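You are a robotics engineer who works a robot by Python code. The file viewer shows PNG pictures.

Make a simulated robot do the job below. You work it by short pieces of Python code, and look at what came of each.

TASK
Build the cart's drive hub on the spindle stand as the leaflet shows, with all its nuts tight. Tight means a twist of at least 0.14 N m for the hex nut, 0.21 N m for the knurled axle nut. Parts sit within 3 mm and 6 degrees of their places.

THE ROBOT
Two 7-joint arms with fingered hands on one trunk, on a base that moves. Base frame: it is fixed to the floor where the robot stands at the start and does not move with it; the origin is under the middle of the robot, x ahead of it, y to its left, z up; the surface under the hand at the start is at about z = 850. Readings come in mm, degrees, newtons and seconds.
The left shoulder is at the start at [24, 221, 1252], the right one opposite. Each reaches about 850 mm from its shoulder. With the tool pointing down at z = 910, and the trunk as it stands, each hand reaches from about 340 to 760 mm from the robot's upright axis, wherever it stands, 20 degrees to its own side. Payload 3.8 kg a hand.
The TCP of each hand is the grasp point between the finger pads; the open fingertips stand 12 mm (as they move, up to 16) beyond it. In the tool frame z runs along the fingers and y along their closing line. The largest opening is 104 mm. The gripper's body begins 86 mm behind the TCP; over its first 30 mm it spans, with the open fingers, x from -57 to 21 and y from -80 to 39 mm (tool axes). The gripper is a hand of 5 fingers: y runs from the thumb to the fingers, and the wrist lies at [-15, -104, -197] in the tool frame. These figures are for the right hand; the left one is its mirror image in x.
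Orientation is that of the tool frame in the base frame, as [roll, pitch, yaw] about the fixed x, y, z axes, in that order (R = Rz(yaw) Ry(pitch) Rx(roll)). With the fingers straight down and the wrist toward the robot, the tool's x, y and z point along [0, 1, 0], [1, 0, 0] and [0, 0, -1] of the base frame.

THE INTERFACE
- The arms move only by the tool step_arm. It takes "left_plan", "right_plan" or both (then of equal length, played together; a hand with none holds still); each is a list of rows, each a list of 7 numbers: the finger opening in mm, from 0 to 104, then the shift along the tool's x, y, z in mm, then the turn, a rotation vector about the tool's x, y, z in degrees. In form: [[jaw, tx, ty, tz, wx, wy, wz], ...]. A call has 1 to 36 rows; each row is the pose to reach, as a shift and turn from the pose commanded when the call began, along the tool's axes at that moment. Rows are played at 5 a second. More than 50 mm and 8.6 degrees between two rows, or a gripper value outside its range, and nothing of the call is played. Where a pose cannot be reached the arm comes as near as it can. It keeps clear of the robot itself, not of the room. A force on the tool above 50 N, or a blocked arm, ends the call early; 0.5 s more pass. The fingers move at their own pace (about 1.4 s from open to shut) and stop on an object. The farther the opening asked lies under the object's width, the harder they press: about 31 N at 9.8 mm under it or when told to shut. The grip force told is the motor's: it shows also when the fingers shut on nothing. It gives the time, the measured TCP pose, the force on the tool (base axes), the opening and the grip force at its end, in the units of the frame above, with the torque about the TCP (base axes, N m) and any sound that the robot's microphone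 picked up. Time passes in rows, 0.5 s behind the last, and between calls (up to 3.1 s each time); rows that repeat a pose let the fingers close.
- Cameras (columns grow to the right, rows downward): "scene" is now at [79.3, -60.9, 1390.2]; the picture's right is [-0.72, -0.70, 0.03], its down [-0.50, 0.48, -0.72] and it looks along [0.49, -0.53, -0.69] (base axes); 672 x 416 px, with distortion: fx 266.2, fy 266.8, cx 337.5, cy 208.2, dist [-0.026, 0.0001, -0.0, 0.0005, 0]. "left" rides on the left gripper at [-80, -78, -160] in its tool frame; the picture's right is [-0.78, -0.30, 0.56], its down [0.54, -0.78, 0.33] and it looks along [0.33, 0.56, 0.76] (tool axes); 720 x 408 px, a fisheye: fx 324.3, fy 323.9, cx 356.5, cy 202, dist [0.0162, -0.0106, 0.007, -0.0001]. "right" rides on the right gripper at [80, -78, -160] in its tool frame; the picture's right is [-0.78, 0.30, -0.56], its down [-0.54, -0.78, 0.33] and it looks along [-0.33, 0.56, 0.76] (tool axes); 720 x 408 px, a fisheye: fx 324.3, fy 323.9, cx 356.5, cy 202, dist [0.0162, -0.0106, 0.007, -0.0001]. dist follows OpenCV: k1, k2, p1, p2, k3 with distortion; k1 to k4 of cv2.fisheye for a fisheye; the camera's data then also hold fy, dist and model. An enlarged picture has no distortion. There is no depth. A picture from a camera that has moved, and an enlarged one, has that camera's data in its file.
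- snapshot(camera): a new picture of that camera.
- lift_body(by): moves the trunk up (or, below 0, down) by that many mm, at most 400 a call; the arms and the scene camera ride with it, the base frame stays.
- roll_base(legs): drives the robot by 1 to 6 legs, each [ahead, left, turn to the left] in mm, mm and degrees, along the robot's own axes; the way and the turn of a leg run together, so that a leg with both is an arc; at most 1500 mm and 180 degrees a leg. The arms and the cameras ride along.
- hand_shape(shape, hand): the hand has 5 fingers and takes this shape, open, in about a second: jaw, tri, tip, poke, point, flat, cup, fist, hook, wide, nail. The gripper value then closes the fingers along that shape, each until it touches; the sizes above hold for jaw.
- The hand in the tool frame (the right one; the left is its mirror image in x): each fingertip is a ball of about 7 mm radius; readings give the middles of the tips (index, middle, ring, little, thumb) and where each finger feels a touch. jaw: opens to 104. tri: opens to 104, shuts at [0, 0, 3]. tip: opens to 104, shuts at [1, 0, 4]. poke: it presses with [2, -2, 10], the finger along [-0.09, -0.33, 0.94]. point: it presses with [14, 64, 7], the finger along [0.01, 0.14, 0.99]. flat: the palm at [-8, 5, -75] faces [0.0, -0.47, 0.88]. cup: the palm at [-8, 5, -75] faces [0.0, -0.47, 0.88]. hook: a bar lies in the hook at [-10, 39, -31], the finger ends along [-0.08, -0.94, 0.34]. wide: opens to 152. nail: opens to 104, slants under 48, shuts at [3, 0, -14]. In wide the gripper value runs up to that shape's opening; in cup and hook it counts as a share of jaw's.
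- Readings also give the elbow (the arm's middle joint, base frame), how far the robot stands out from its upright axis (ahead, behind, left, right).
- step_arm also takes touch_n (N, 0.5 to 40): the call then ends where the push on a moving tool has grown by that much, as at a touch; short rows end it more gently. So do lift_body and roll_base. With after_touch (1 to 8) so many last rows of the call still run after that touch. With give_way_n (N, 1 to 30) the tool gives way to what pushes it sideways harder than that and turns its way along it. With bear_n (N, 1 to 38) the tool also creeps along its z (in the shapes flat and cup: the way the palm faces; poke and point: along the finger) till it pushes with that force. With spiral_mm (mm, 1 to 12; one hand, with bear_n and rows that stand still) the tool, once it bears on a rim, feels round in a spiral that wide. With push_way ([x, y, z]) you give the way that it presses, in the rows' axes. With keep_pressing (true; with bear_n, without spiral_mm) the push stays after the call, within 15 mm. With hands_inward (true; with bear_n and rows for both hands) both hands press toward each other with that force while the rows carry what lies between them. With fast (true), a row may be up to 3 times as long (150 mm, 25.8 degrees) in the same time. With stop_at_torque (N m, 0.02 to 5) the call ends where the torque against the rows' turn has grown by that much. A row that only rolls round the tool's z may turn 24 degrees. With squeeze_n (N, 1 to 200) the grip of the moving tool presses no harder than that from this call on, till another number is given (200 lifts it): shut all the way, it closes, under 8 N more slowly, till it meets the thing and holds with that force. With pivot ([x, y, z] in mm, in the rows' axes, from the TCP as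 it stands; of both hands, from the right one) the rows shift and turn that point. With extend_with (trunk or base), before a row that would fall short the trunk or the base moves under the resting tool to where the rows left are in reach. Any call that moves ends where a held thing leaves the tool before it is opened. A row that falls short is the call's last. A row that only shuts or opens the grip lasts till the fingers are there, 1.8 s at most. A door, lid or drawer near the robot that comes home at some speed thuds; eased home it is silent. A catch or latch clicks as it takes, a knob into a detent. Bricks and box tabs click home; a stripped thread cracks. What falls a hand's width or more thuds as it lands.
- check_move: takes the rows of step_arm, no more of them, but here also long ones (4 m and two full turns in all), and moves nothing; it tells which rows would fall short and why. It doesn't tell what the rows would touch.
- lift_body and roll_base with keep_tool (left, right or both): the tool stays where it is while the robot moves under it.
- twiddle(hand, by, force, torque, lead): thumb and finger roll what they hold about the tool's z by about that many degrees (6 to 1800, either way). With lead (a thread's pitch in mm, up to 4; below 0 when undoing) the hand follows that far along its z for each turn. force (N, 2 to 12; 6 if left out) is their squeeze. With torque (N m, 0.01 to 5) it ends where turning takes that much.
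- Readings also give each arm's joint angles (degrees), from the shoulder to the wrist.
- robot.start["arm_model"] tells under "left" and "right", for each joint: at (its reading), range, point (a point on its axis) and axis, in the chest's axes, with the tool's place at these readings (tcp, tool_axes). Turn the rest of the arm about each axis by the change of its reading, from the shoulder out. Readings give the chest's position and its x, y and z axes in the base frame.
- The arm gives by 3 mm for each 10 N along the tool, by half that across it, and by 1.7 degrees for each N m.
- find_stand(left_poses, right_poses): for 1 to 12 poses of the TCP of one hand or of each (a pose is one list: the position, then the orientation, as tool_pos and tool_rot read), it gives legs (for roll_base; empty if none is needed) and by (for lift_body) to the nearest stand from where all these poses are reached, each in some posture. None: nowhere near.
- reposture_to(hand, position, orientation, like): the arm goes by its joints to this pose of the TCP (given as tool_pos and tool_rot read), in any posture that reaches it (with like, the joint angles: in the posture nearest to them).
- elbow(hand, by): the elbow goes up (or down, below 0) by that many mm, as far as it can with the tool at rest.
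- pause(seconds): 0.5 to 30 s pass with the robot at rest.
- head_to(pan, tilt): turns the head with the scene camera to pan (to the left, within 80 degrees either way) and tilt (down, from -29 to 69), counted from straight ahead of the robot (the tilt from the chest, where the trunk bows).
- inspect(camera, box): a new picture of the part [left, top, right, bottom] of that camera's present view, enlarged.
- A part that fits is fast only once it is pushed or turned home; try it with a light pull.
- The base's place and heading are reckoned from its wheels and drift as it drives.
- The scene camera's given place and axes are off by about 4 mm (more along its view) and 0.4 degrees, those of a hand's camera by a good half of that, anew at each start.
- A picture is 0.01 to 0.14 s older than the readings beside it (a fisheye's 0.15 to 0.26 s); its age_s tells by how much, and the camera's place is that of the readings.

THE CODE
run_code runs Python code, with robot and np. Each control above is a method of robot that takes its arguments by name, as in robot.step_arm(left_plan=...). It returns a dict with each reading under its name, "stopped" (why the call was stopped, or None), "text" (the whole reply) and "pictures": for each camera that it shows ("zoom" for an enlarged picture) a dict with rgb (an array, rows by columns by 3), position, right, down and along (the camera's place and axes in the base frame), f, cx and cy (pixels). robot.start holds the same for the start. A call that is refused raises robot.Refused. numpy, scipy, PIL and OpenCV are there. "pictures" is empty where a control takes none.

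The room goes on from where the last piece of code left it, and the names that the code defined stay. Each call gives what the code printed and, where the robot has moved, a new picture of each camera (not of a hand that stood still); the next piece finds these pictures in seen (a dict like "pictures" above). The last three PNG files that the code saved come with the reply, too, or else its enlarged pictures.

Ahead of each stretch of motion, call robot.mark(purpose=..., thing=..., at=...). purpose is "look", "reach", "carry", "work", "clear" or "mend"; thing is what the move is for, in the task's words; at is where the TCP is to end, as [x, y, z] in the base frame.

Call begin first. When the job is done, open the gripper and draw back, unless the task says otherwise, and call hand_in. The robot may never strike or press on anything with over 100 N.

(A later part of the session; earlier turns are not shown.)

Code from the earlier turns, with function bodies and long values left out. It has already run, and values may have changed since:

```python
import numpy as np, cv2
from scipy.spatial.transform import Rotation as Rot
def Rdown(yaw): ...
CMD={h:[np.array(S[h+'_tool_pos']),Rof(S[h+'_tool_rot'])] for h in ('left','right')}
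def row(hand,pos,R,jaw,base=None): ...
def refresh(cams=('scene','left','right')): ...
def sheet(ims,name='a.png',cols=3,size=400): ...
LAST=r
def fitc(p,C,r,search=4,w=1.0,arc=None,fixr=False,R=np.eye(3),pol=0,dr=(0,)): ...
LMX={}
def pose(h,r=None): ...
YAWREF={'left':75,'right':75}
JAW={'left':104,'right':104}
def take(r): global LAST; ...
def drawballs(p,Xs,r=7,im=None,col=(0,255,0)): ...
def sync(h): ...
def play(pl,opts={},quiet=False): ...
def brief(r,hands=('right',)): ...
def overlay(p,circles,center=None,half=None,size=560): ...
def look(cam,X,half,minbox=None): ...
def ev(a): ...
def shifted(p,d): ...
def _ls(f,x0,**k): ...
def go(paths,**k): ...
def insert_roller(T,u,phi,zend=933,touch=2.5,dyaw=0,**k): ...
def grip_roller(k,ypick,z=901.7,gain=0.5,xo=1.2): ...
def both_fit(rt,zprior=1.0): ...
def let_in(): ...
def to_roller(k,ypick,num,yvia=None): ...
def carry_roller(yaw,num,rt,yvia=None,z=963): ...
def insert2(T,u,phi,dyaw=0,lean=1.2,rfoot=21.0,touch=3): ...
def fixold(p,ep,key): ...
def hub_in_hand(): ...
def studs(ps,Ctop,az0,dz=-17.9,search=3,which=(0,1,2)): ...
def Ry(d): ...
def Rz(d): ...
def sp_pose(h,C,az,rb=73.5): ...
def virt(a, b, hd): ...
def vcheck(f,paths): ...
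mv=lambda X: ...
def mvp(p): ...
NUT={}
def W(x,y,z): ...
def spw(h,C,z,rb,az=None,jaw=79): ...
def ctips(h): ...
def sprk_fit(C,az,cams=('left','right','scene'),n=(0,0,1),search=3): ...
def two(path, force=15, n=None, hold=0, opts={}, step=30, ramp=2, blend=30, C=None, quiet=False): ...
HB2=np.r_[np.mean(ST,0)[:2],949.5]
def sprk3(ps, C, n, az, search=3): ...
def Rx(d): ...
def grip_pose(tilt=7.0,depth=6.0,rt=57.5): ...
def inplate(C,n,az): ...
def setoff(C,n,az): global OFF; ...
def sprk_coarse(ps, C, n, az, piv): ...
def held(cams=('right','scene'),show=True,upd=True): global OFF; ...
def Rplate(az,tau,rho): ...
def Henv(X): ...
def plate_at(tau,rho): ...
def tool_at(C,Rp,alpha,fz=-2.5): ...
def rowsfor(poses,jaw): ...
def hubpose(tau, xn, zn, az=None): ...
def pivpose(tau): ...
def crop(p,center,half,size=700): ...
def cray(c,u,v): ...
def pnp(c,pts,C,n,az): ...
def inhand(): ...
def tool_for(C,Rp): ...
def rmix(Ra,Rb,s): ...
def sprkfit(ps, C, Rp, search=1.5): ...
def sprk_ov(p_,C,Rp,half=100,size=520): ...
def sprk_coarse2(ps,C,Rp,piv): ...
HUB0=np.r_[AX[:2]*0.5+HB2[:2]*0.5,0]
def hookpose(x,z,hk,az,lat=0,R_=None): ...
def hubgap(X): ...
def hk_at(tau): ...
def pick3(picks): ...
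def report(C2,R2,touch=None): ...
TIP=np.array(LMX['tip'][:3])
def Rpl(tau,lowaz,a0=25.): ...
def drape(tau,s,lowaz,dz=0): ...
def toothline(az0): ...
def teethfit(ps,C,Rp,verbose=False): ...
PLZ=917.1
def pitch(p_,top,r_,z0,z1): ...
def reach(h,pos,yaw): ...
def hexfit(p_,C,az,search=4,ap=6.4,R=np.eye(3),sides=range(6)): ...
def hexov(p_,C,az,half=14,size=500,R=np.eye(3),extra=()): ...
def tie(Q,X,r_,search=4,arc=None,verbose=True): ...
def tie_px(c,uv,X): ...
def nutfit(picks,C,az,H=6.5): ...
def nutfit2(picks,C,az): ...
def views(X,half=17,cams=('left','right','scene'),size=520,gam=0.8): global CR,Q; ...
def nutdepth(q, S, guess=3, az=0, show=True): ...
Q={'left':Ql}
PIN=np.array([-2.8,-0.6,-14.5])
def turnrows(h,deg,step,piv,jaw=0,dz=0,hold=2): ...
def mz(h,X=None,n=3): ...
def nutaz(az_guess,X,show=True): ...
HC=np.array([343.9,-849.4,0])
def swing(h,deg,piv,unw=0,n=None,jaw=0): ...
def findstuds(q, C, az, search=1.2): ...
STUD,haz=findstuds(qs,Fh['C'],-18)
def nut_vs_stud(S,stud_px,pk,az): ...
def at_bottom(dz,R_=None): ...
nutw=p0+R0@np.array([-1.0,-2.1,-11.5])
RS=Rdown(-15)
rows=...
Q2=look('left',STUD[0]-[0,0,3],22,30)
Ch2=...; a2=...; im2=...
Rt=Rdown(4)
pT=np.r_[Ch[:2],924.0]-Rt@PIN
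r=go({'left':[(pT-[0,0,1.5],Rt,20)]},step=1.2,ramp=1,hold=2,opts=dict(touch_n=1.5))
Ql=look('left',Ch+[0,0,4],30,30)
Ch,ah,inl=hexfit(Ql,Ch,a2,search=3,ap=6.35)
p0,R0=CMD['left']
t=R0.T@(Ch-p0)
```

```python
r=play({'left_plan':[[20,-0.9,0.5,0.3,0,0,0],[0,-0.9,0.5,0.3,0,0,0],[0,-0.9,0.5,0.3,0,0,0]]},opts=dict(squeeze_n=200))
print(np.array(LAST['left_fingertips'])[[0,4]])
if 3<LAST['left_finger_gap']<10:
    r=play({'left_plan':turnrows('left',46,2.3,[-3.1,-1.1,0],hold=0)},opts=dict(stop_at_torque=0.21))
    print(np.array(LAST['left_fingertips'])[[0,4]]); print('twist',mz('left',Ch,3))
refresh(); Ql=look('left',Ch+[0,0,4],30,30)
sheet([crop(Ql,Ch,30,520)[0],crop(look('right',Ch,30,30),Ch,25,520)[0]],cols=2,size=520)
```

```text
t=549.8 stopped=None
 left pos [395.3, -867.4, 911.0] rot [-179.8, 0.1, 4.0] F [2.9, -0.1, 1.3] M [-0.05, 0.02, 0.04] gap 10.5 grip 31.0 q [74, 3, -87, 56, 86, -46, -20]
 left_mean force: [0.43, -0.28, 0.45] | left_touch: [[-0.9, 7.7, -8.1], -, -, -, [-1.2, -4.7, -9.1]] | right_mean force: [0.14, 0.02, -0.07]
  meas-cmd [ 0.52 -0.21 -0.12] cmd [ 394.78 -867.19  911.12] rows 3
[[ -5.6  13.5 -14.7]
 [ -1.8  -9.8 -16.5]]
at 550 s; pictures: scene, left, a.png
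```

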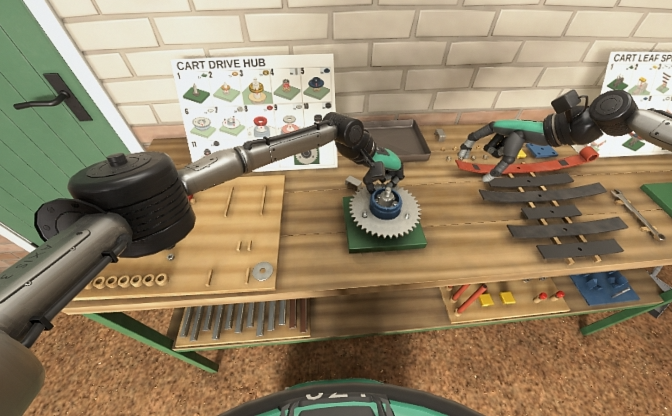

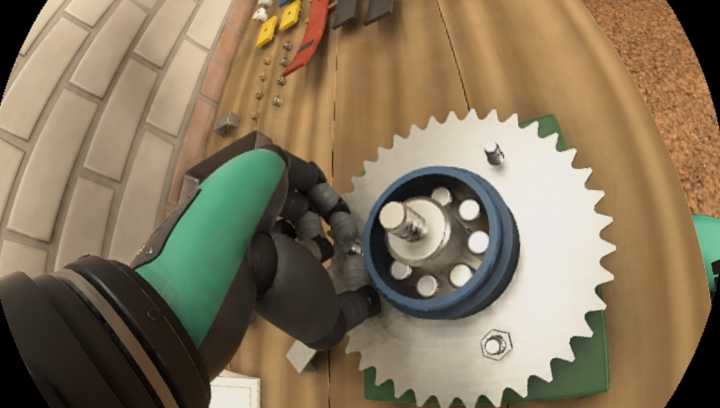

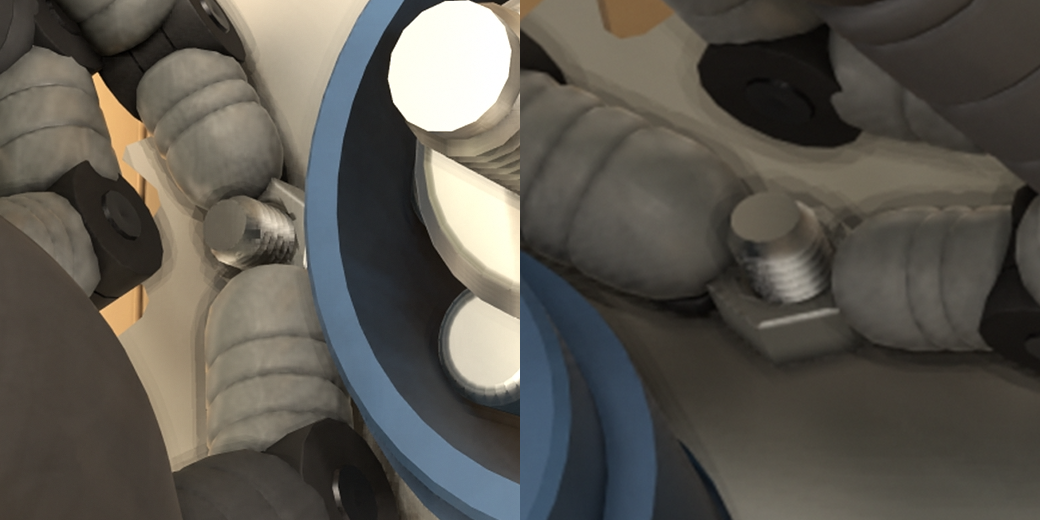

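```python
r=play({'left_plan':turnrows('left',46,2.3,[-3.4,0.8,0],hold=0)},opts=dict(stop_at_torque=0.2))
print(np.array(LAST['left_fingertips'])[[0,4]]); print('twist',mz('left',Ch,3))
refresh(); Ql=look('left',Ch+[0,0,4],30,30)
sheet([crop(Ql,Ch,30,520)[0],crop(look('right',Ch,30,30),Ch,25,520)[0]],cols=2,size=520)
```

```text
t=553.7 stopped=None
 left pos [395.4, -869.2, 910.8] rot [179.6, 0.0, -26.0] F [10.2, -6.4, 0.9] M [0.0, 0.11, 0.17] gap 6.8 grip 31.0 q [75, -19, -76, 11, 105, -67, -80]
 left_touch: [[-4.7, 8.3, -7.6], -, -, -, [-0.3, -5.0, -7.6]] | left hand out of reach, approached as far as the arm can: row 15 (row 15: the arm is stretched; short by 2.0 mm and 4.0 degrees)
  meas-cmd [ 0.9   0.71 -0.32] cmd [ 394.5  -869.91  911.12] rows 20
[[ -2.9  11.4 -13.7]
 [ -3.2 -10.3 -14.9]]
twist [0.184, 0.132, 0.163]
at 555 s; pictures: scene, left, a.png
```

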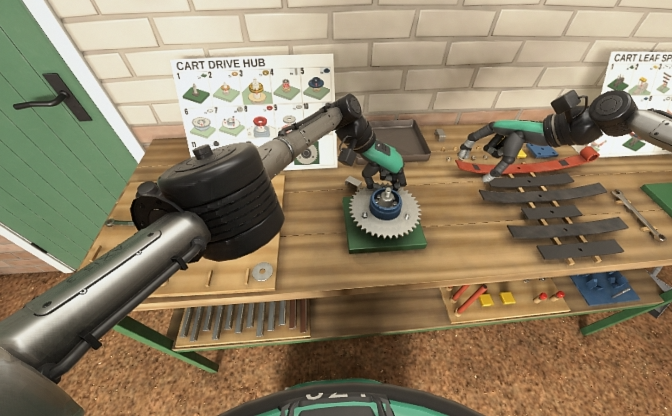

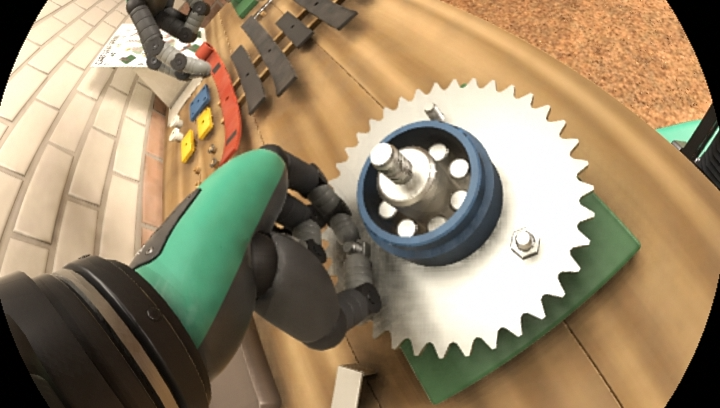

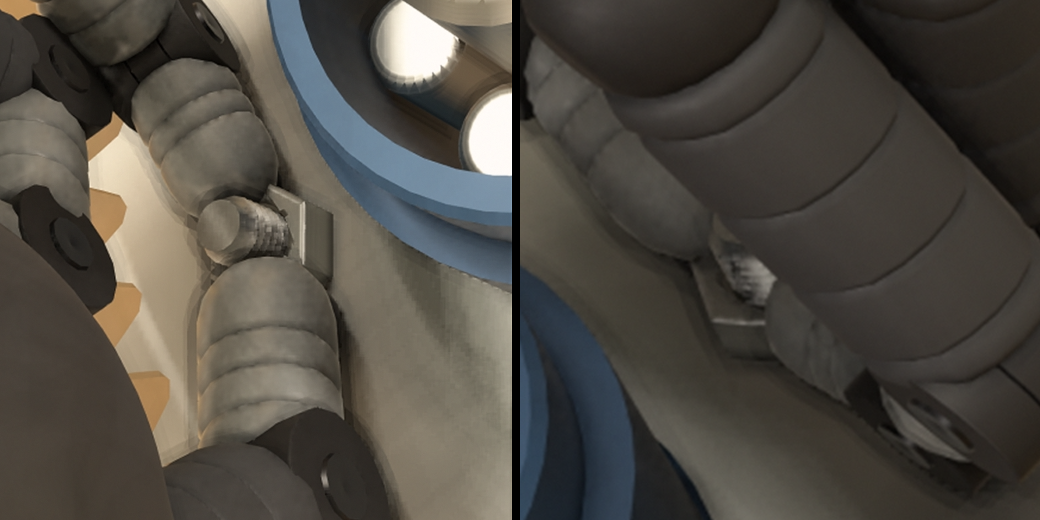

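```python
p0,R0=CMD['left']; piv=np.array([-3.1,0.6,0]); nut=p0+R0@piv
d=nut-HC; print('r',np.hypot(*d[:2]),'az',np.degrees(np.arctan2(d[1],d[0])))
rows=[]
for i in range(1,9):
    s=i/8; x=HC+Rz(13*s)@(nut-HC); u=(x-HC)*[1,1,0]; u/=np.linalg.norm(u); x=x+u*2.2*min(1,2*s)
    rows.append(row('left',x-R0@piv,R0,0))
c=robot.check_move(left_plan=rows); print('every row is in reach' in c['text'])
if 'every row is in reach' in c['text']:
    r=play({'left_plan':rows+[rows[-1]]}); Ch=CMD['left'][0]+R0@(piv+[0,0,-13])
    print(np.array(LAST['left_fingertips'])[[0,4]]); print('twist',mz('left',Ch,3))
    refresh(); Ql=look('left',Ch+[0,0,4],30,30)
    sheet([crop(Ql,Ch,30,520)[0],crop(look('scene',Ch,30,30),Ch,30,520)[0]],cols=2,size=520)
```

```text
r 51.48453672546796 az -21.513064809809773
True
t=557.2 stopped=None
 left pos [396.9, -861.4, 911.7] rot [179.7, 0.1, -25.9] F [8.4, -11.3, 1.2] M [-0.01, 0.06, 0.28] gap 6.0 grip 30.9 q [74, -10, -78, 25, 105, -65, -73]
 left_touch: [[-4.1, 9.0, -6.8], -, -, -, [0.4, -4.9, -8.1]]
  meas-cmd [-2.8  -2.43  0.58] cmd [ 399.7  -858.97  911.12] rows 9
[[ -2.6  12.9 -13.2]
 [ -2.4  -9.3 -15.3]]
twist [0.285, 0.285, 0.265]
at 559 s; pictures: scene, left, a.png
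```

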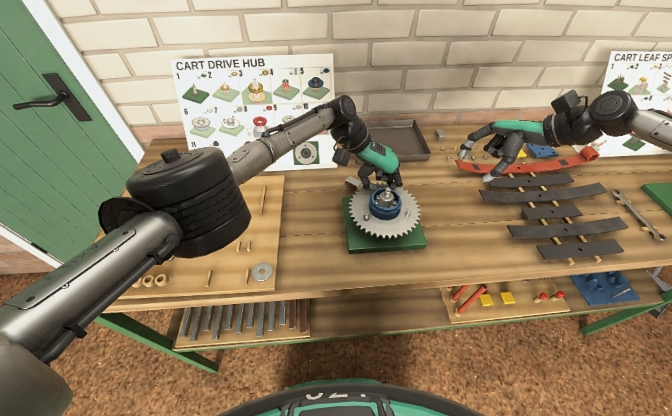

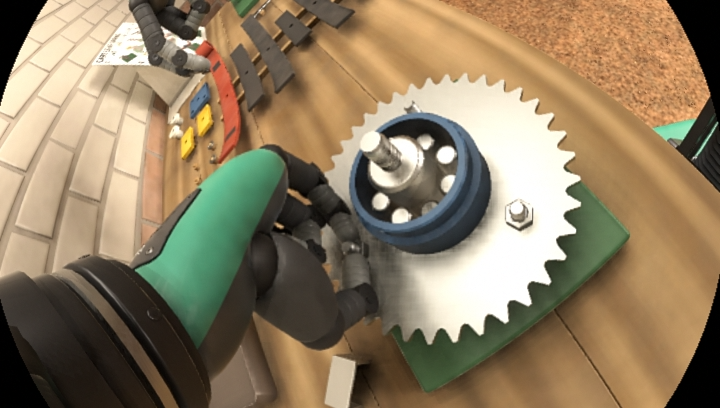

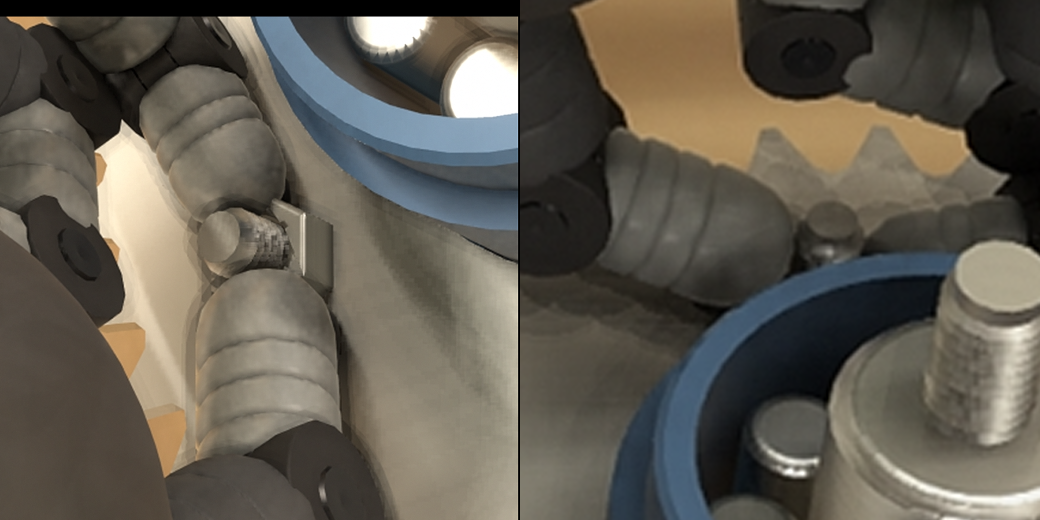

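```python
p0,R0=CMD['left']; R1=Rz(8)@R0; p1=p0+R0@piv-R1@piv+1.5*ev(-12)-2.0*ev(78)
robot.mark(purpose='clear',thing='second hex nut',at=[float(v) for v in p1+[0,0,30]])
rows=[row('left',(p0+p1)/2,rmix(R0,R1,0.5),0),row('left',p1,R1,0),row('left',p1,R1,21),row('left',p1+[0,0,1],R1,21),row('left',p1+[0,0,12],R1,22),row('left',p1+[0,0,28],R1,23)]
r=play({'left_plan':rows},opts=dict(squeeze_n=12)); YAWREF['left']=-18
NB=np.array(NUT['nutB'][:3]); RB_=Rdown(36); preB=NB+[0,0,22]-RB_@PIN
paths={'left':[(p1+[15,30,65],Rdown(-12),24),(preB+[0,-40,70],Rdown(30),24),(preB+[0,0,25],RB_,24),(preB,RB_,24)]}
robot.mark(purpose='reach',thing='third hex nut',at=[float(v) for v in preB-[0,0,22]])
r=go(paths,blend=30,hold=4)
refresh(); q=look('left',NB+[0,0,8],40,30)
Cn,an,inl=hexfit(q,NB,-24); print(Cn,an,inl)
qs=look('scene',HUB0+[0,0,930],75); Fh=fitc(qs,np.r_[HB2[:2],949.6],27.8,search=3,fixr=True); STUD,haz=findstuds(qs,Fh['C'],-13); print(Fh['C'],haz,np.round(STUD,1))
F=fitc(qs,TIP,4.96,search=3,fixr=True,w=0.6); print('tip',F['C'])
sheet([hexov(q,Cn,an,40,600),overlay(qs,[(s_,3) for s_ in STUD],HUB0+[0,0,930],75,600)],cols=2,size=600)
```

```text
t=561.1 stopped=None
 left pos [396.3, -857.0, 939.4] rot [180.0, 0.1, -18.7] F [-0.3, 0.8, 0.2] M [0.01, -0.01, 0.02] gap 22.3 grip 0.1 q [75, -2, -80, 43, 101, -61, -56]
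  meas-cmd [-4.65  3.85  0.28] cmd [ 400.95 -860.85  939.12] rows 6
t=565.2 stopped=None
 left pos [284.9, -367.5, 878.0] rot [179.8, 0.2, 51.5] F [-0.2, 0.7, -0.4] M [-0.01, 0.01, 0.0] gap 23.1 grip 0.1 q [74, 106, -117, 138, 29, -25, 42]
 left_mean force: [0.07, -0.27, -0.08] | right_mean force: [0.03, -0.27, -0.33]
  meas-cmd [-139.9    -7.49    2.31] cmd [ 424.8  -360.01  875.69] rows 20
  meas-target [-139.9    -7.49    2.31]
[ 418.19 -365.17  868.19] -54.00000070034469 0.0
[ 342.6  -847.46  949.6 ] -14.5 [[ 394.9 -861.   931.7]
 [ 328.2 -795.4  931.7]
 [ 304.7 -886.   931.7]]
tip [ 343.48 -848.4   977.24]
at 565 s; pictures: scene, left, a.png
```

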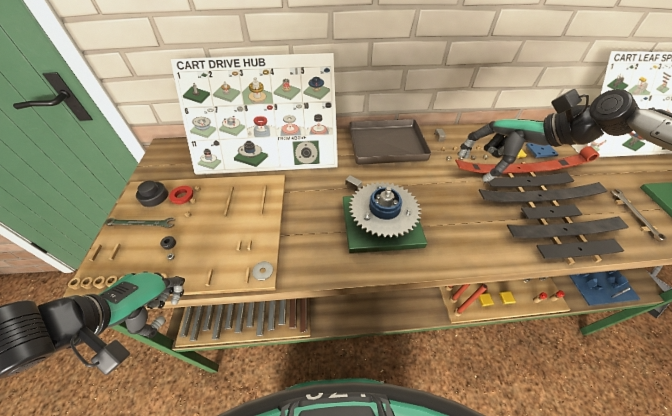

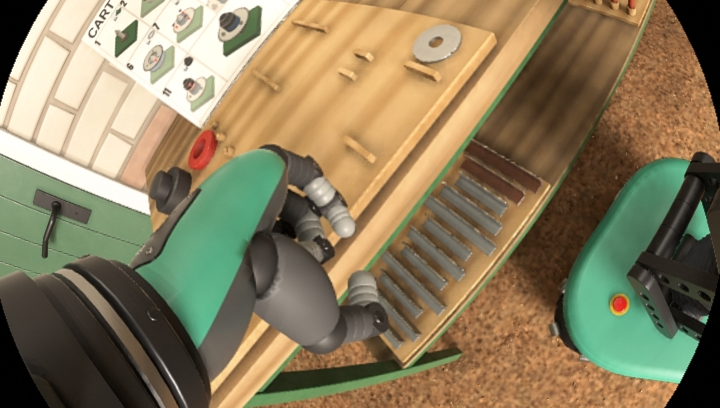

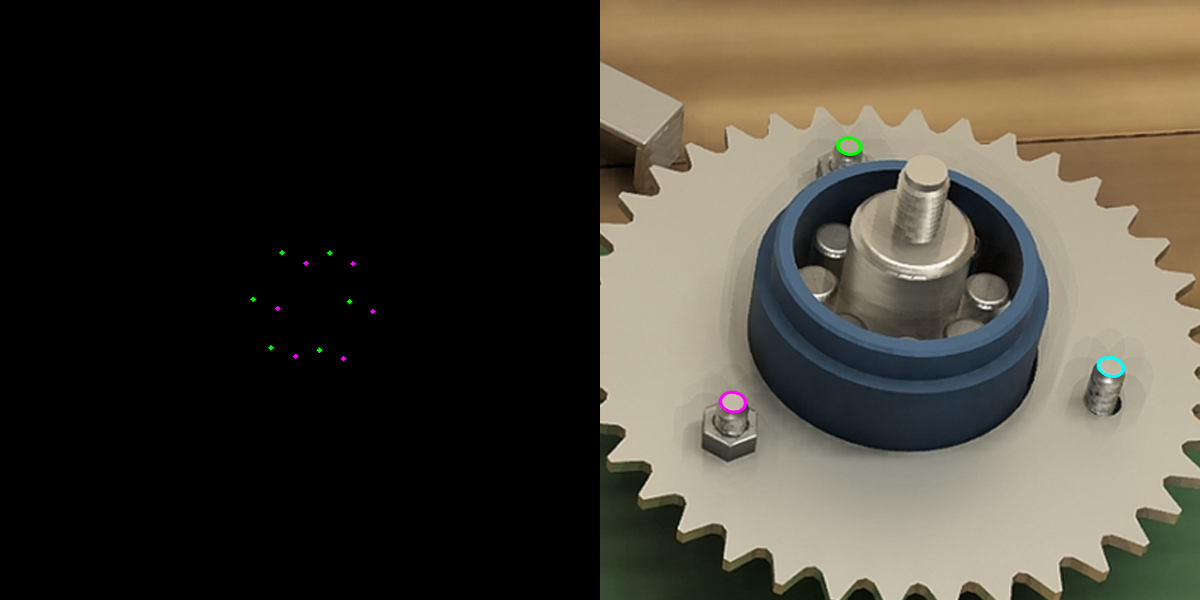

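```python
def play(pl,opts={},quiet=False):
    r=robot.step_arm(**pl,**opts); take(r); hs=[k[:-5] for k in pl]
    for h in hs:
        rw=np.array(pl[h+'_plan'][-1]); p,R=CMD[h]; JAW[h]=rw[0]
        CMD[h]=[p+R@rw[1:4],R@Rot.from_rotvec(np.radians(rw[4:7])).as_matrix()]
        pm,Rm=pose(h); off=np.linalg.norm(pm-CMD[h][0])>6 or np.degrees(Rot.from_matrix(Rm.T@CMD[h][1]).magnitude())>1.5
        if off or r['stopped'] or 'short' in r['text'] or 'out of reach' in r['text'] or any(k in opts for k in ('bear_n','give_way_n','pivot','extend_with','stop_at_torque')):
            old=CMD[h][0].copy(); sync(h)
            if quiet and (off or r['stopped']): print('resync',h,CMD[h][0]-old,r['stopped'])
        YAWREF[h]=float(np.degrees(np.arctan2(CMD[h][1][1,0],CMD[h][1][0,0])))
    if not quiet:
        brief(r,hs)
        for h in hs: print('  meas-cmd',pose(h)[0]-CMD[h][0],'cmd',CMD[h][0],'rows',len(pl[h+'_plan']))
    return r
sync('left'); print(CMD['left'][0],Rot.from_matrix(CMD['left'][1]).as_euler('xyz',degrees=True)); YAWREF['left']=51.5
p0=CMD['left'][0]
robot.mark(purpose='mend',thing='third hex nut (hand ended short of it)',at=[float(v) for v in preB])
r=go({'left':[((p0+preB)/2+[0,0,16],Rdown(42),24),(preB+[0,0,10],RB_,24),(preB,RB_,24)]},blend=15,step=38,hold=4)
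refresh(); q=look('left',NB+[0,0,8],40,30)
Cn,an,inl=hexfit(q,NB,-24); print(Cn,an,inl)
qs=look('scene',np.array(LMX['washer'][:3]),40); F=fitc(qs,np.array(LMX['washer'][:3]),6.5,search=4,fixr=True); print('washer',F['C'],LMX['washer'])
sheet([hexov(q,Cn,an,40,600)],cols=1,size=600)
```

```text
[ 285.65 -368.35  876.47] [-179.91    0.06   51.55]
t=567.3 stopped=None
 left pos [423.8, -360.3, 875.7] rot [180.0, 0.2, 36.1] F [0.1, -0.2, 0.8] M [0.01, -0.02, -0.01] gap 23.1 grip 0.0 q [65, 87, -94, 107, 98, -26, -27]
 left_mean force: [0.21, -0.24, -0.18] | right_mean force: [0.1, 0.28, -0.3]
  meas-cmd [-1.   -0.29  0.01] cmd [ 424.8  -360.01  875.69] rows 10
  meas-target [-1.   -0.29  0.01]
[ 423.59 -361.02  868.19] -24.490216537440087 0.6481481481481481
washer [ 315.75 -547.85  864.99] [ 315.78 -547.74  864.99    6.51]
at 567 s; pictures: scene, left, a.png
```

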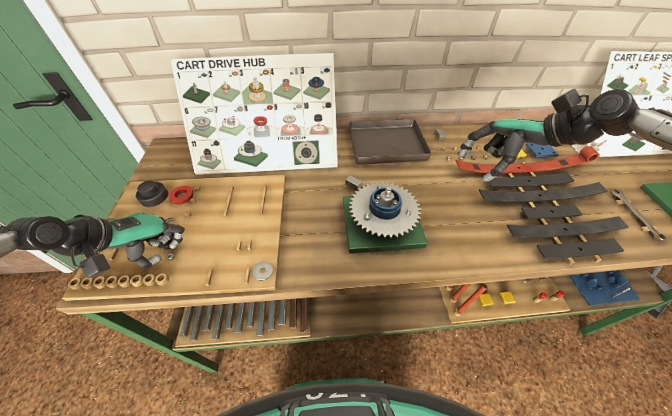

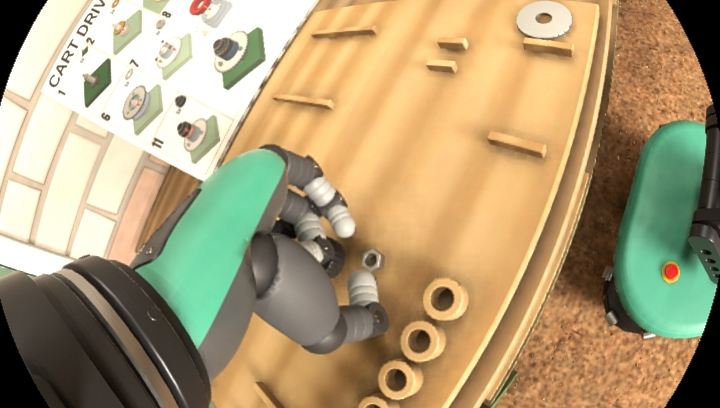

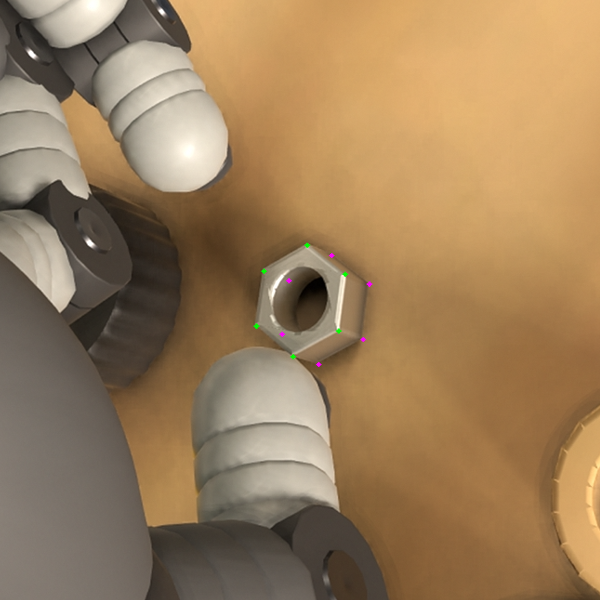

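```python
gB=np.r_[Cn[:2],861.6+7.3]-RB_@PIN
robot.mark(purpose='reach',thing='third hex nut',at=[float(v) for v in gB])
r=go({'left':[(gB+[0,0,5],RB_,23)]},step=9,ramp=1,quiet=True)
r=go({'left':[(gB-[0,0,3.5],RB_,23)]},step=1.6,ramp=1,hold=2,opts=dict(touch_n=2.5))
refresh(['left']); q=look('left',Cn+[0,0,3],30,30); C1,a1,inl=hexfit(q,Cn,an,search=3); t=RB_.T@(C1-CMD['left'][0]); print(C1,a1,inl,'in tool',t)
sheet([hexov(q,C1,a1,28,600)],cols=1,size=600)
```

```text
t=570.1 stopped=stopped in row 7 (left hand): the force on the tool changed by as much as was asked; the commanded pose now lies on the row's line, as far along as the tool got
 left pos [426.6, -361.4, 855.6] rot [179.9, 0.2, 36.1] F [0.3, 0.9, 2.4] M [0.0, 0.0, -0.01] gap 22.8 grip 0.1 q [63, 84, -94, 104, 99, -23, -30]
 left_touch: [[-6.7, 14.1, -7.2], -, -, -, -]
  meas-cmd [ 0.16 -1.38  1.07] cmd [ 426.44 -360.02  854.53] rows 9
  meas-target [ 0.39 -1.54  4.7 ]
[ 422.53 -360.6   868.19] -26.05844353059418 0.8148148148148148 in tool [ -3.51  -1.83 -13.66]
at 570 s; pictures: scene, left, a.png
```

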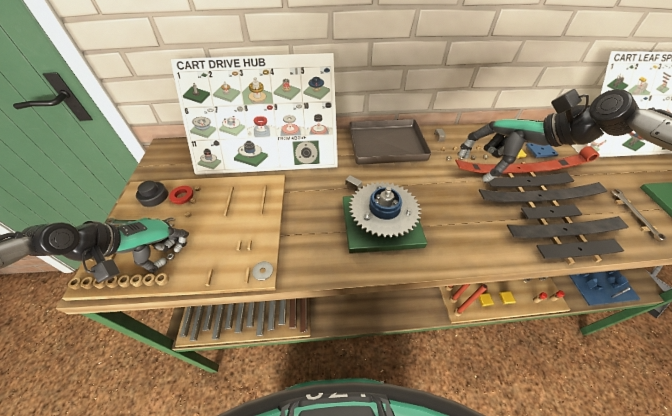

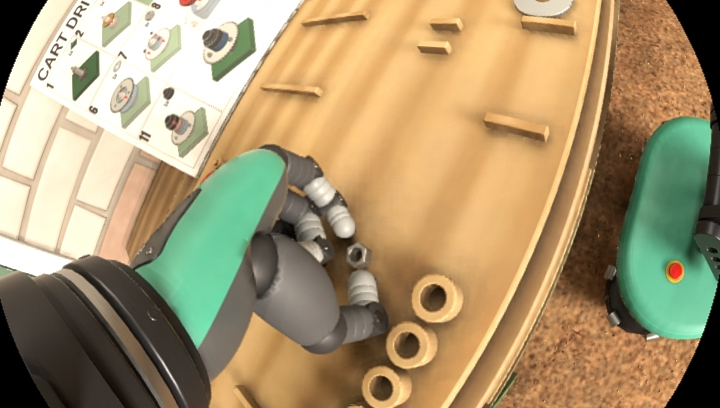

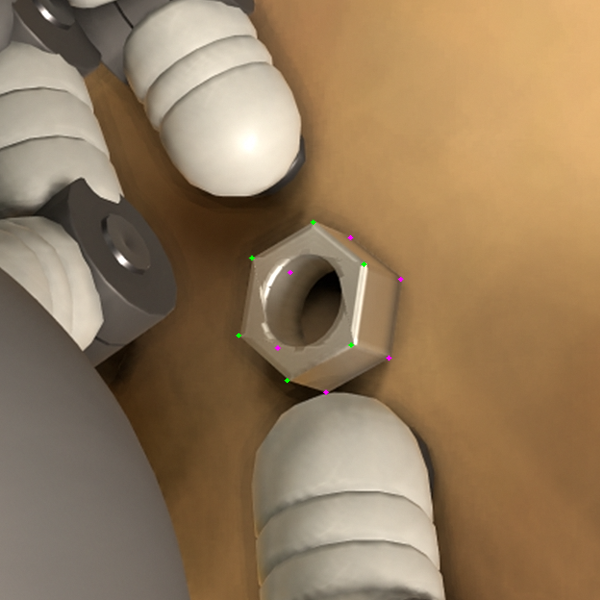

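```python
p0,R0=CMD['left']; p1=p0+R0@[-0.8,-0.7,0]
r=play({'left_plan':[[22,-0.8,-0.7,0,0,0,0],[0,-0.8,-0.7,0,0,0,0],[0,-0.8,-0.7,0,0,0,0]]},opts=dict(squeeze_n=6))
NT=np.array([-2.0,-1.8,-12.0]); RS=Rdown(20); pS=STUD[2]+[0,0,6.3+12]-RS@NT
for yw in (15,45,75): print('right',yw,reach('right',STUD[2]+[0,0,-20],yw))
robot.mark(purpose='carry',thing='third hex nut',at=[float(v) for v in pS])
if LAST['left_finger_gap']>5:
    r=go({'left':[(p1+[0,0,20],R0,0)]},step=7,ramp=1,quiet=True); print(LAST['left_finger_gap'],LAST.get('left_touch'))
    if LAST['left_finger_gap']>5:
        paths={'left':[(p1+[-8,-25,70],R0,0),(pS+[-22,70,42],RS,0),(pS+[0,0,34],RS,0),(pS,RS,0)]}
        r=go(paths,step=38,blend=22,ramp=2.5,hold=4)
        views(STUD[2]+[0,0,9],18,size=520)
```

```text
t=571.9 stopped=None
 left pos [425.3, -360.9, 854.5] rot [179.9, 0.3, 36.2] F [-1.0, -0.1, 2.5] M [-0.02, -0.03, -0.02] gap 8.6 grip 6.5 q [63, 85, -94, 104, 99, -23, -29]
 left_mean force: [0.38, -0.16, 1.28] | left_touch: [[-1.7, 7.3, -9.4], -, -, -, [-1.6, -8.0, -10.5]] | right_mean force: [0.21, -0.18, 0.13]
  meas-cmd [-0.09 -0.98 -0.03] cmd [ 425.39 -359.92  854.53] rows 3
right 15 ok
right 45 ok
right 75 ok
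8.5 [[-2.2, 4.5, -10.4], None, None, None, [-2.2, -8.1, -11.6]]
t=577.8 stopped=None
 left pos [305.8, -887.0, 938.1] rot [180.0, 0.1, 19.9] F [-0.5, 0.1, -0.2] M [0.01, -0.06, -0.03] gap 7.9 grip 5.3 q [73, 5, -88, 80, 54, -54, 29]
 left_mean force: [0.2, -0.12, 0.01] | left_touch: [[-0.1, 4.7, -7.9], -, -, -, [-0.2, -7.6, -8.2]] | right_mean force: [-0.12, 0.3, -0.38]
  meas-cmd [-1.44 -0.01  0.1 ] cmd [ 307.24 -886.99  938.  ] rows 23
  meas-target [-1.44 -0.01  0.1 ]
at 578 s; pictures: scene, left, a.png
```

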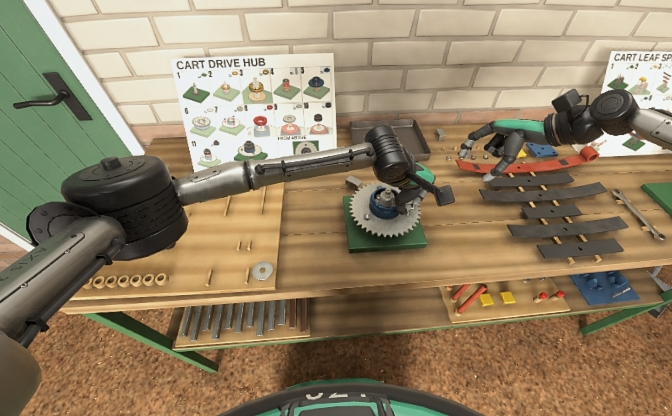

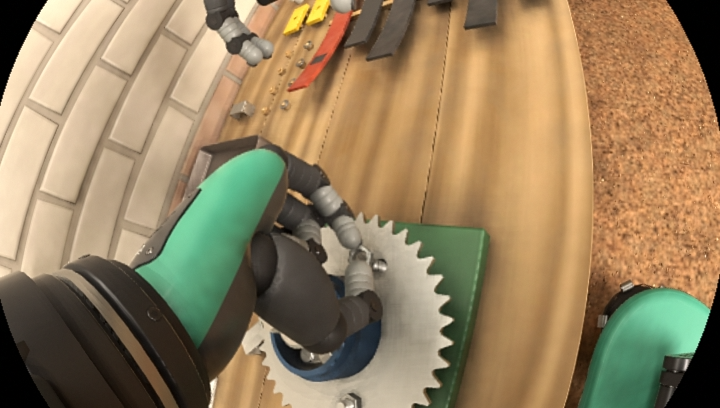

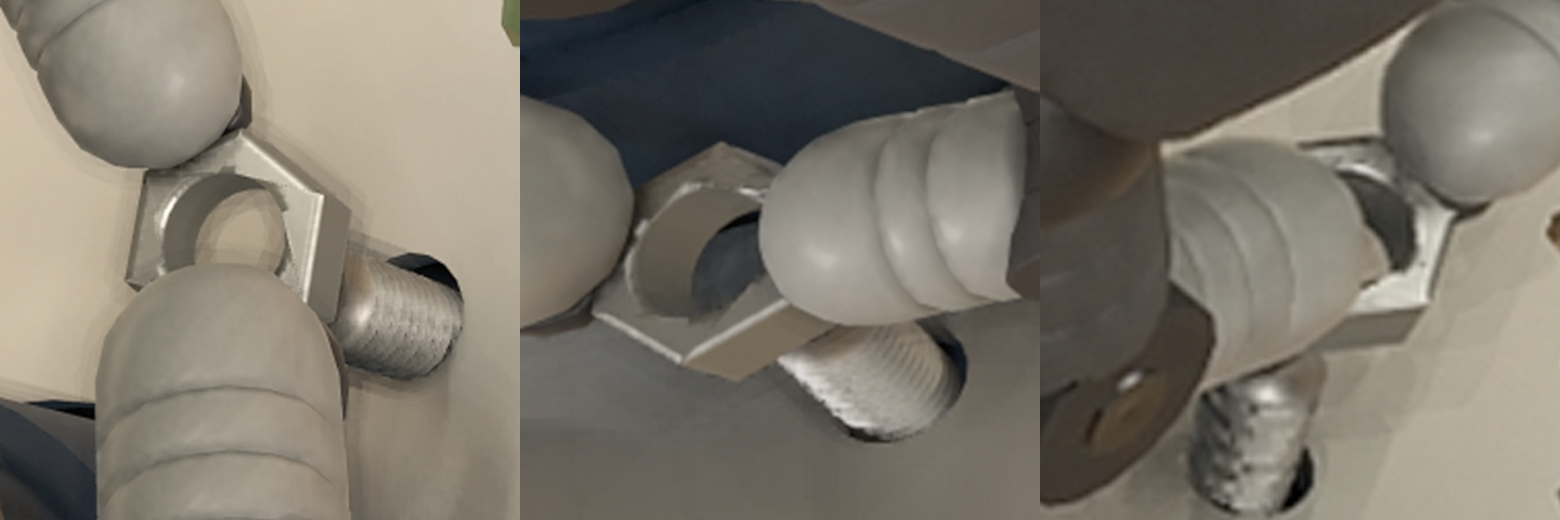

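```python
Q0=dict(Q); SB=np.r_[STUD[2][:2],PLZ]
for c,uv in (('left',(413,323)),('right',(373,388)),('scene',(206,468))):
    e=tie_px(c,uv,SB); Q[c]=shifted(Q[c],e); print(c,'shift',e)
pk=[('left',(241,130),4,0),('left',(323,195),3,0),('left',(350,211),3,1),('left',(145,172),5,0),('left',(126,277),0,0),
    ('right',(163,362),3,0),('right',(217,380),3,1),('right',(73,312),2,0),('right',(202,143),0,0),
    ('scene',(388,305),3,0),('scene',(365,342),3,1),('scene',(415,210),4,0),('scene',(345,137),5,0)]
c_,R_,sz,e=nutfit2(pk,STUD[2]+[0,0,17],20); print('top',c_-STUD[2],'axis',R_[:,2].round(3).tolist(),'bottom',c_-6.5*R_[:,2]-STUD[2],sz,round(e,2))
print('in tool',CMD['left'][1].T@(c_-(Q['left']['position']-Q0['left']['position'])-CMD['left'][0]),CMD['left'][1].T@R_[:,2])
sheet([hexov(Q[c],c_,0,22,520,R_,[(STUD[2],2.97),(SB,4.0),(STUD[2]-[0,0,3],4.0)]) for c in Q],size=520)
```

```text
left shift [-1.06 -0.22 -0.54]
right shift [ 0.43 -0.82 -0.34]
scene shift [ 0.38  1.01 -0.38]
top [-2.42 -0.05 15.38] axis [-0.231, 0.075, 0.97] bottom [-0.91 -0.53  9.07] [7.41 6.24] 0.26
in tool [-3.22 -2.43 -9.62] [-0.19 -0.15 -0.97]
at 578 s; pictures: a.png
```

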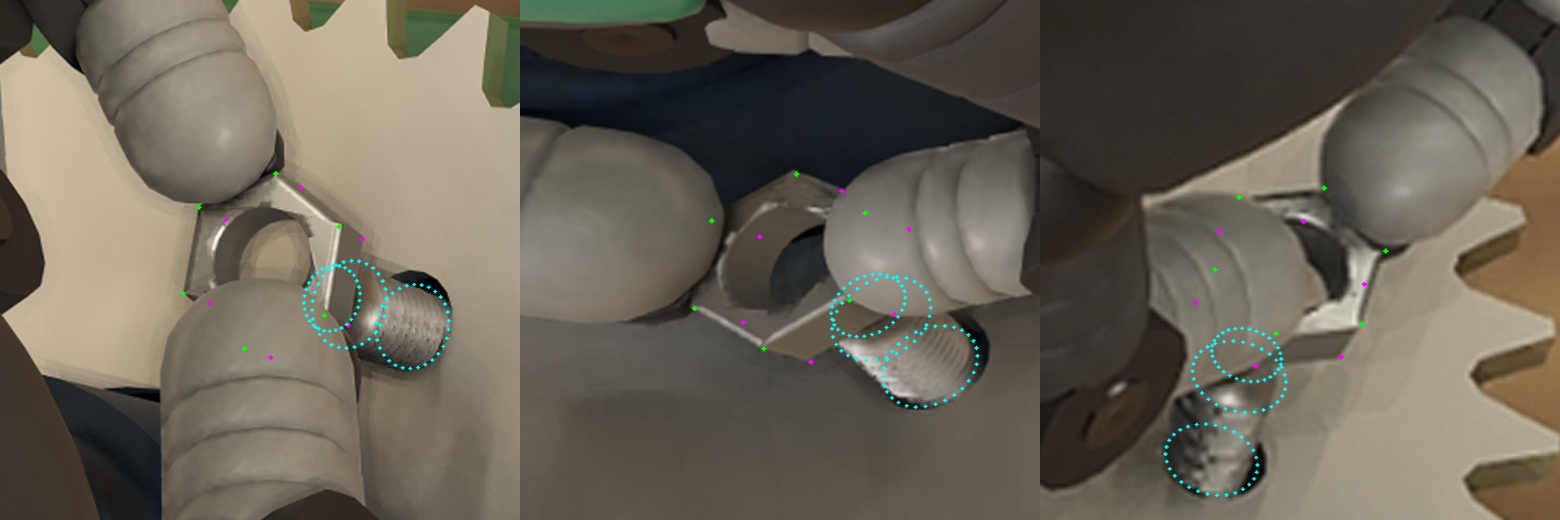

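```python
p0,R0=CMD['left']; NT=np.array([-3.2,-2.4,-9.6]); nax=np.array([-0.19,-0.15,-0.97]); NBt=NT-6.4*nax
nb0=p0+R0@NBt; rel=np.array([-0.9,-0.55,9.1])
v=R0@np.array([-0.11,-0.14,-0.98]); R1=Rot.from_rotvec(np.cross(v,[0,0,1.])).as_matrix()@R0; print(R1@nax)
def at_bottom(dz): return nb0-rel+[0,0,dz]-R1@NBt
robot.mark(purpose='carry',thing='third hex nut onto its stud',at=[float(v) for v in at_bottom(-5)])
r=go({'left':[(at_bottom(2.2),R1,0)]},step=3,astep=3,ramp=1,hold=3)
views(STUD[2]+[0,0,0],18,size=520)
```

```text
[-0.08 -0.02  1.  ]
t=579.5 stopped=None
 left pos [306.1, -886.1, 930.1] rot [-171.7, 6.2, 20.3] F [0.7, -0.1, -0.9] M [0.02, 0.01, 0.03] gap 7.9 grip 6.1 q [73, 1, -85, 70, 67, -58, 19]
 left_mean force: [-0.18, 0.09, -0.46] | left_touch: [[0.2, 4.7, -8.2], -, -, -, [0.2, -7.8, -8.7]] | right_mean force: [-0.02, 0.18, 0.18]
  meas-cmd [-1.5  -0.   -0.64] cmd [ 307.6  -886.1   930.74] rows 8
  meas-target [-1.5  -0.   -0.64]
at 580 s; pictures: scene, left, a.png
```

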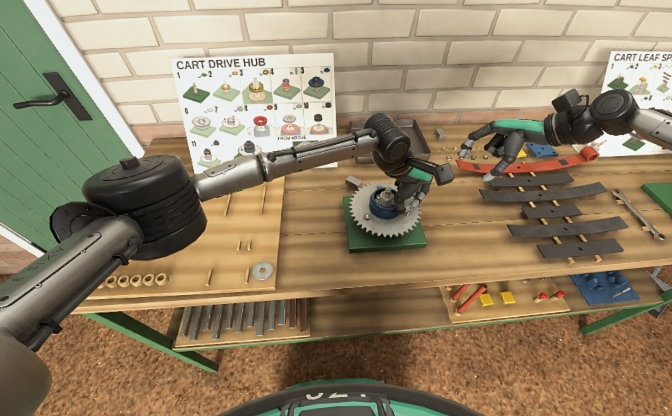

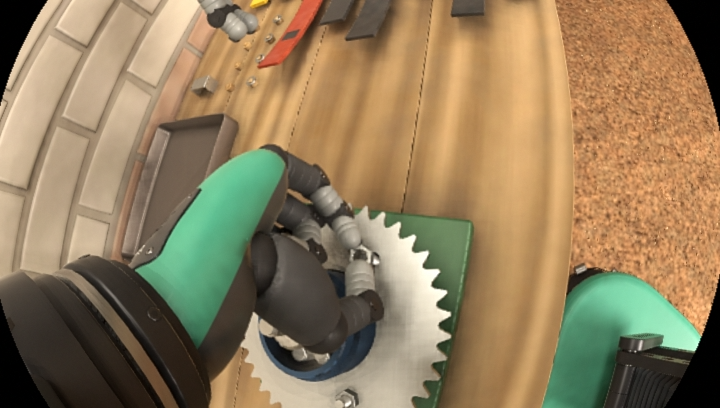

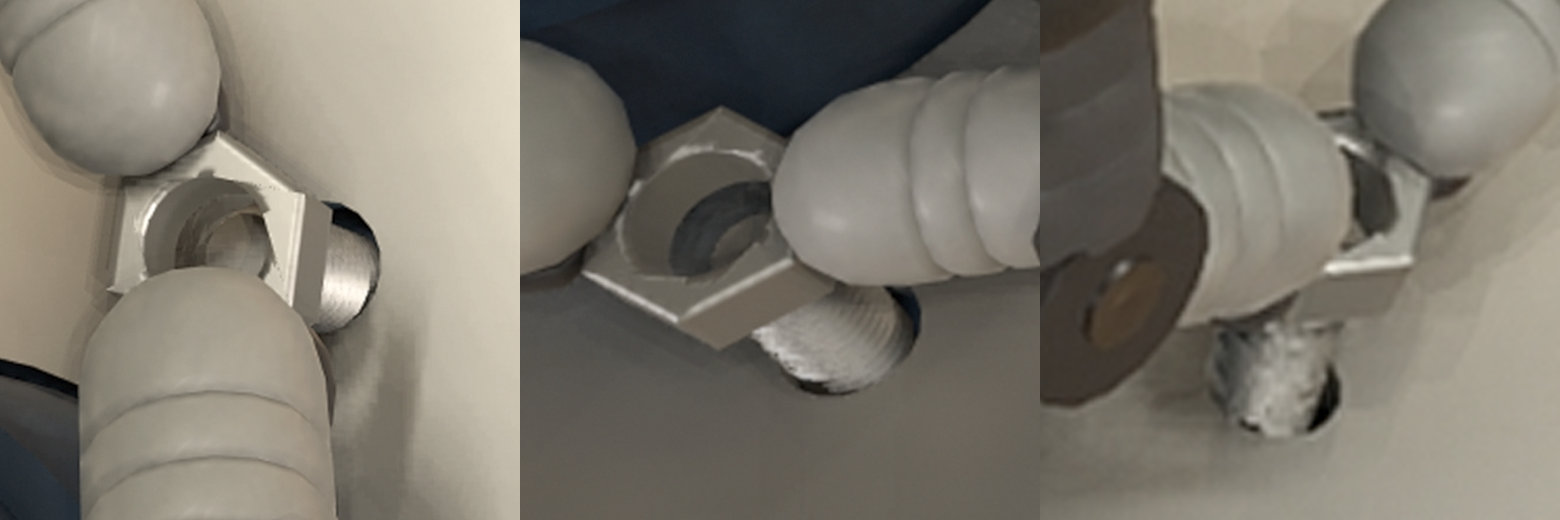

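```python
r=go({'left':[(at_bottom(-5.5),R1,0)]},step=1.5,ramp=1,hold=2,opts=dict(touch_n=2))
print('bottom at',(CMD['left'][0]+CMD['left'][1]@NBt)-(nb0-rel))
views(STUD[2]+[0,0,-2],18,size=520)
```

```text
t=581.5 stopped=None
 left pos [306.8, -886.8, 922.4] rot [-171.7, 6.2, 20.3] F [0.3, 0.0, 0.3] M [-0.01, 0.01, 0.0] gap 7.9 grip 6.0 q [72, 1, -85, 69, 66, -57, 19]
 left_mean force: [0.12, -0.12, 0.09] | left_touch: [[0.6, 5.3, -8.3], -, -, -, [-0.1, -7.9, -7.5]] | right_mean force: [-0.21, 0.0, -0.13]
  meas-cmd [-0.8  -0.7  -0.64] cmd [ 307.6  -886.1   923.04] rows 9
  meas-target [-0.8  -0.7  -0.64]
bottom at [ 0.   0.  -5.5]
at 582 s; pictures: scene, left, a.png
```

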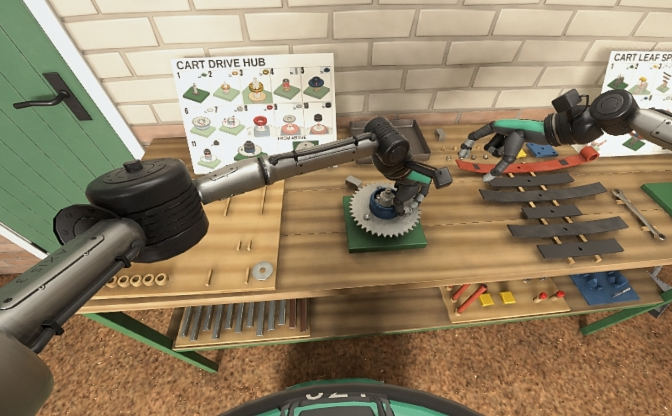

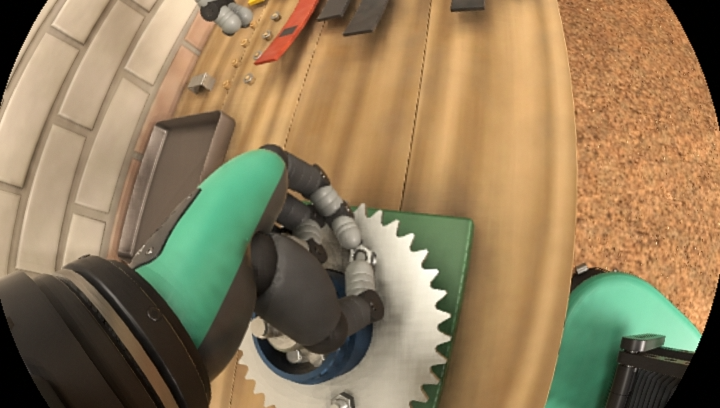

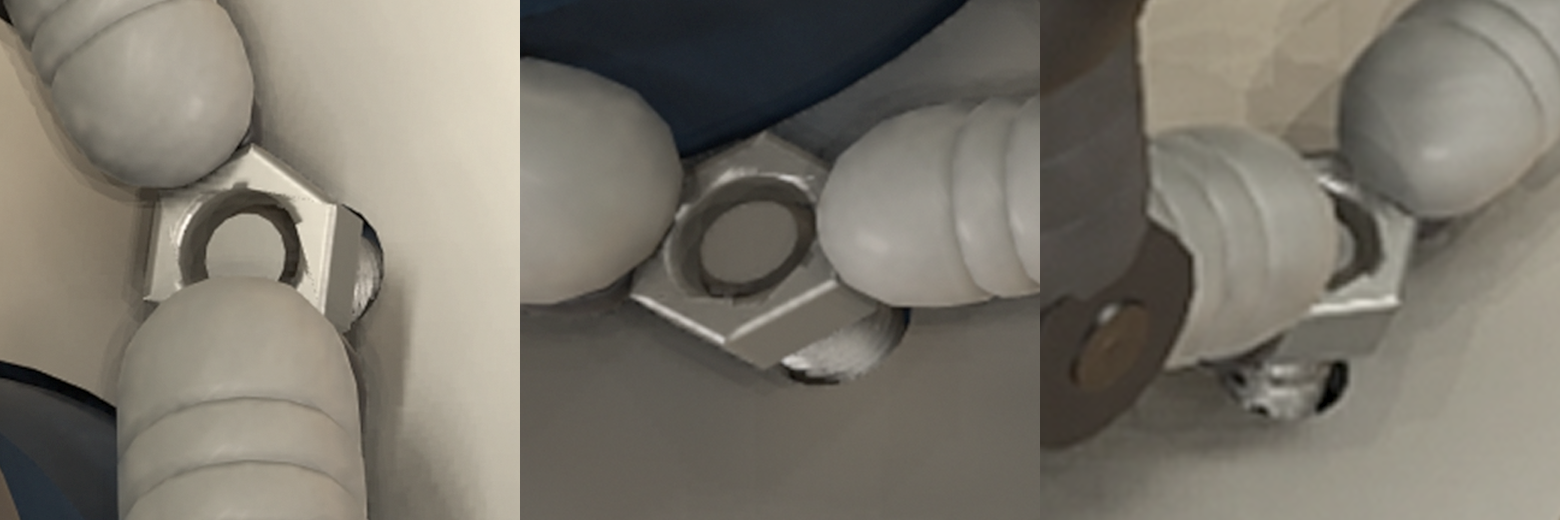

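```python
p0,R0=CMD['left']
robot.mark(purpose='clear',thing='third hex nut',at=[float(v) for v in p0+[0,0,70]])
rows=[row('left',p0,R0,18),row('left',p0+[0,0,2],R0,19),row('left',p0+[-1,-1,14],R0,20),row('left',p0+[-2,-2,34],R0,20),row('left',p0+[-2,8,62],R0,20),row('left',p0+[5,35,85],R0,20)]
r=play({'left_plan':rows},quiet=True)
r=robot.hand_shape(shape='nail',hand='right'); take(r); JAW['right']=104
PINR=np.array([2.8,-0.6,-14.5]); RR_=Rdown(45); pR=np.r_[STUD[2][:2],927.4]-RR_@PINR
RED=np.array(LMX['red'][:3]); preRed=RED+[-10,-5,110]
robot.mark(purpose='reach',thing='third hex nut',at=[float(v) for v in pR])
paths={'left':[(np.array([420,-640,1020.]),Rdown(50),20),(preRed,Rdown(72),20)],'right':[(pR+[-8,-45,75],Rdown(52)@Ry(6),30),(pR+[0,0,42],RR_,22),(pR+[0,0,16],RR_,22)]}
r=go(paths,blend=25,hold=4)
print(np.array(LAST['right_fingertips']))
refresh(); q=look('right',STUD[2],32,30); Cn,an,inl=hexfit(q,STUD[2]-[0,0,2.4],20,search=4,ap=6.35); print(Cn,an,inl,'in tool',RR_.T@(Cn-CMD['right'][0]))
T=ctips('right')[[0,4]]; qq=dict(q); qq['rgb']=drawballs(q,list(T))
sheet([hexov(qq,Cn,an,30,600),crop(look('scene',STUD[2],40),STUD[2],35,600)[0]],cols=2,size=600)
```

```text
t=588.7 stopped=None
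 left pos [599.1, -394.7, 983.5] rot [179.8, 0.1, 72.0] F [0.2, 0.4, 0.3] M [-0.01, 0.01, -0.03] gap 19.4 grip 0.1 q [72, 65, -76, 85, 67, -50, 26]
 right pos [302.4, -889.9, 928.3] rot [179.8, 0.1, 45.0] F [-0.6, -0.1, -0.5] M [0.02, 0.03, 0.04] gap 22.4 grip 0.1 q [73, 53, -92, 118, 33, -84, 99]
 left_mean force: [0.37, -0.05, -0.03] | right_mean force: [-0.09, -0.4, -0.23]
  meas-cmd [ 0.71 -0.65 -1.25] cmd [ 598.39 -394.05  984.75] rows 18
  meas-cmd [-0.79 -1.52 -0.6 ] cmd [ 303.19 -888.38  928.9 ] rows 18
  meas-target [ 0.71 -0.65 -1.25]
  meas-target [-0.79 -1.52 -0.6 ]
[[  3.2  18.  -13.6]
 [ -9.2  -4.2 -47.3]
 [-25.1  -7.5 -54.9]
 [-35.8  -7.7 -62.2]
 [  1.6 -19.2 -15.4]]
[ 305.36 -886.1   929.3 ] 15.646049275460038 0.8703703703703703 in tool [ 3.15 -0.08 -0.4 ]
at 589 s; pictures: scene, right, left, a.png
```

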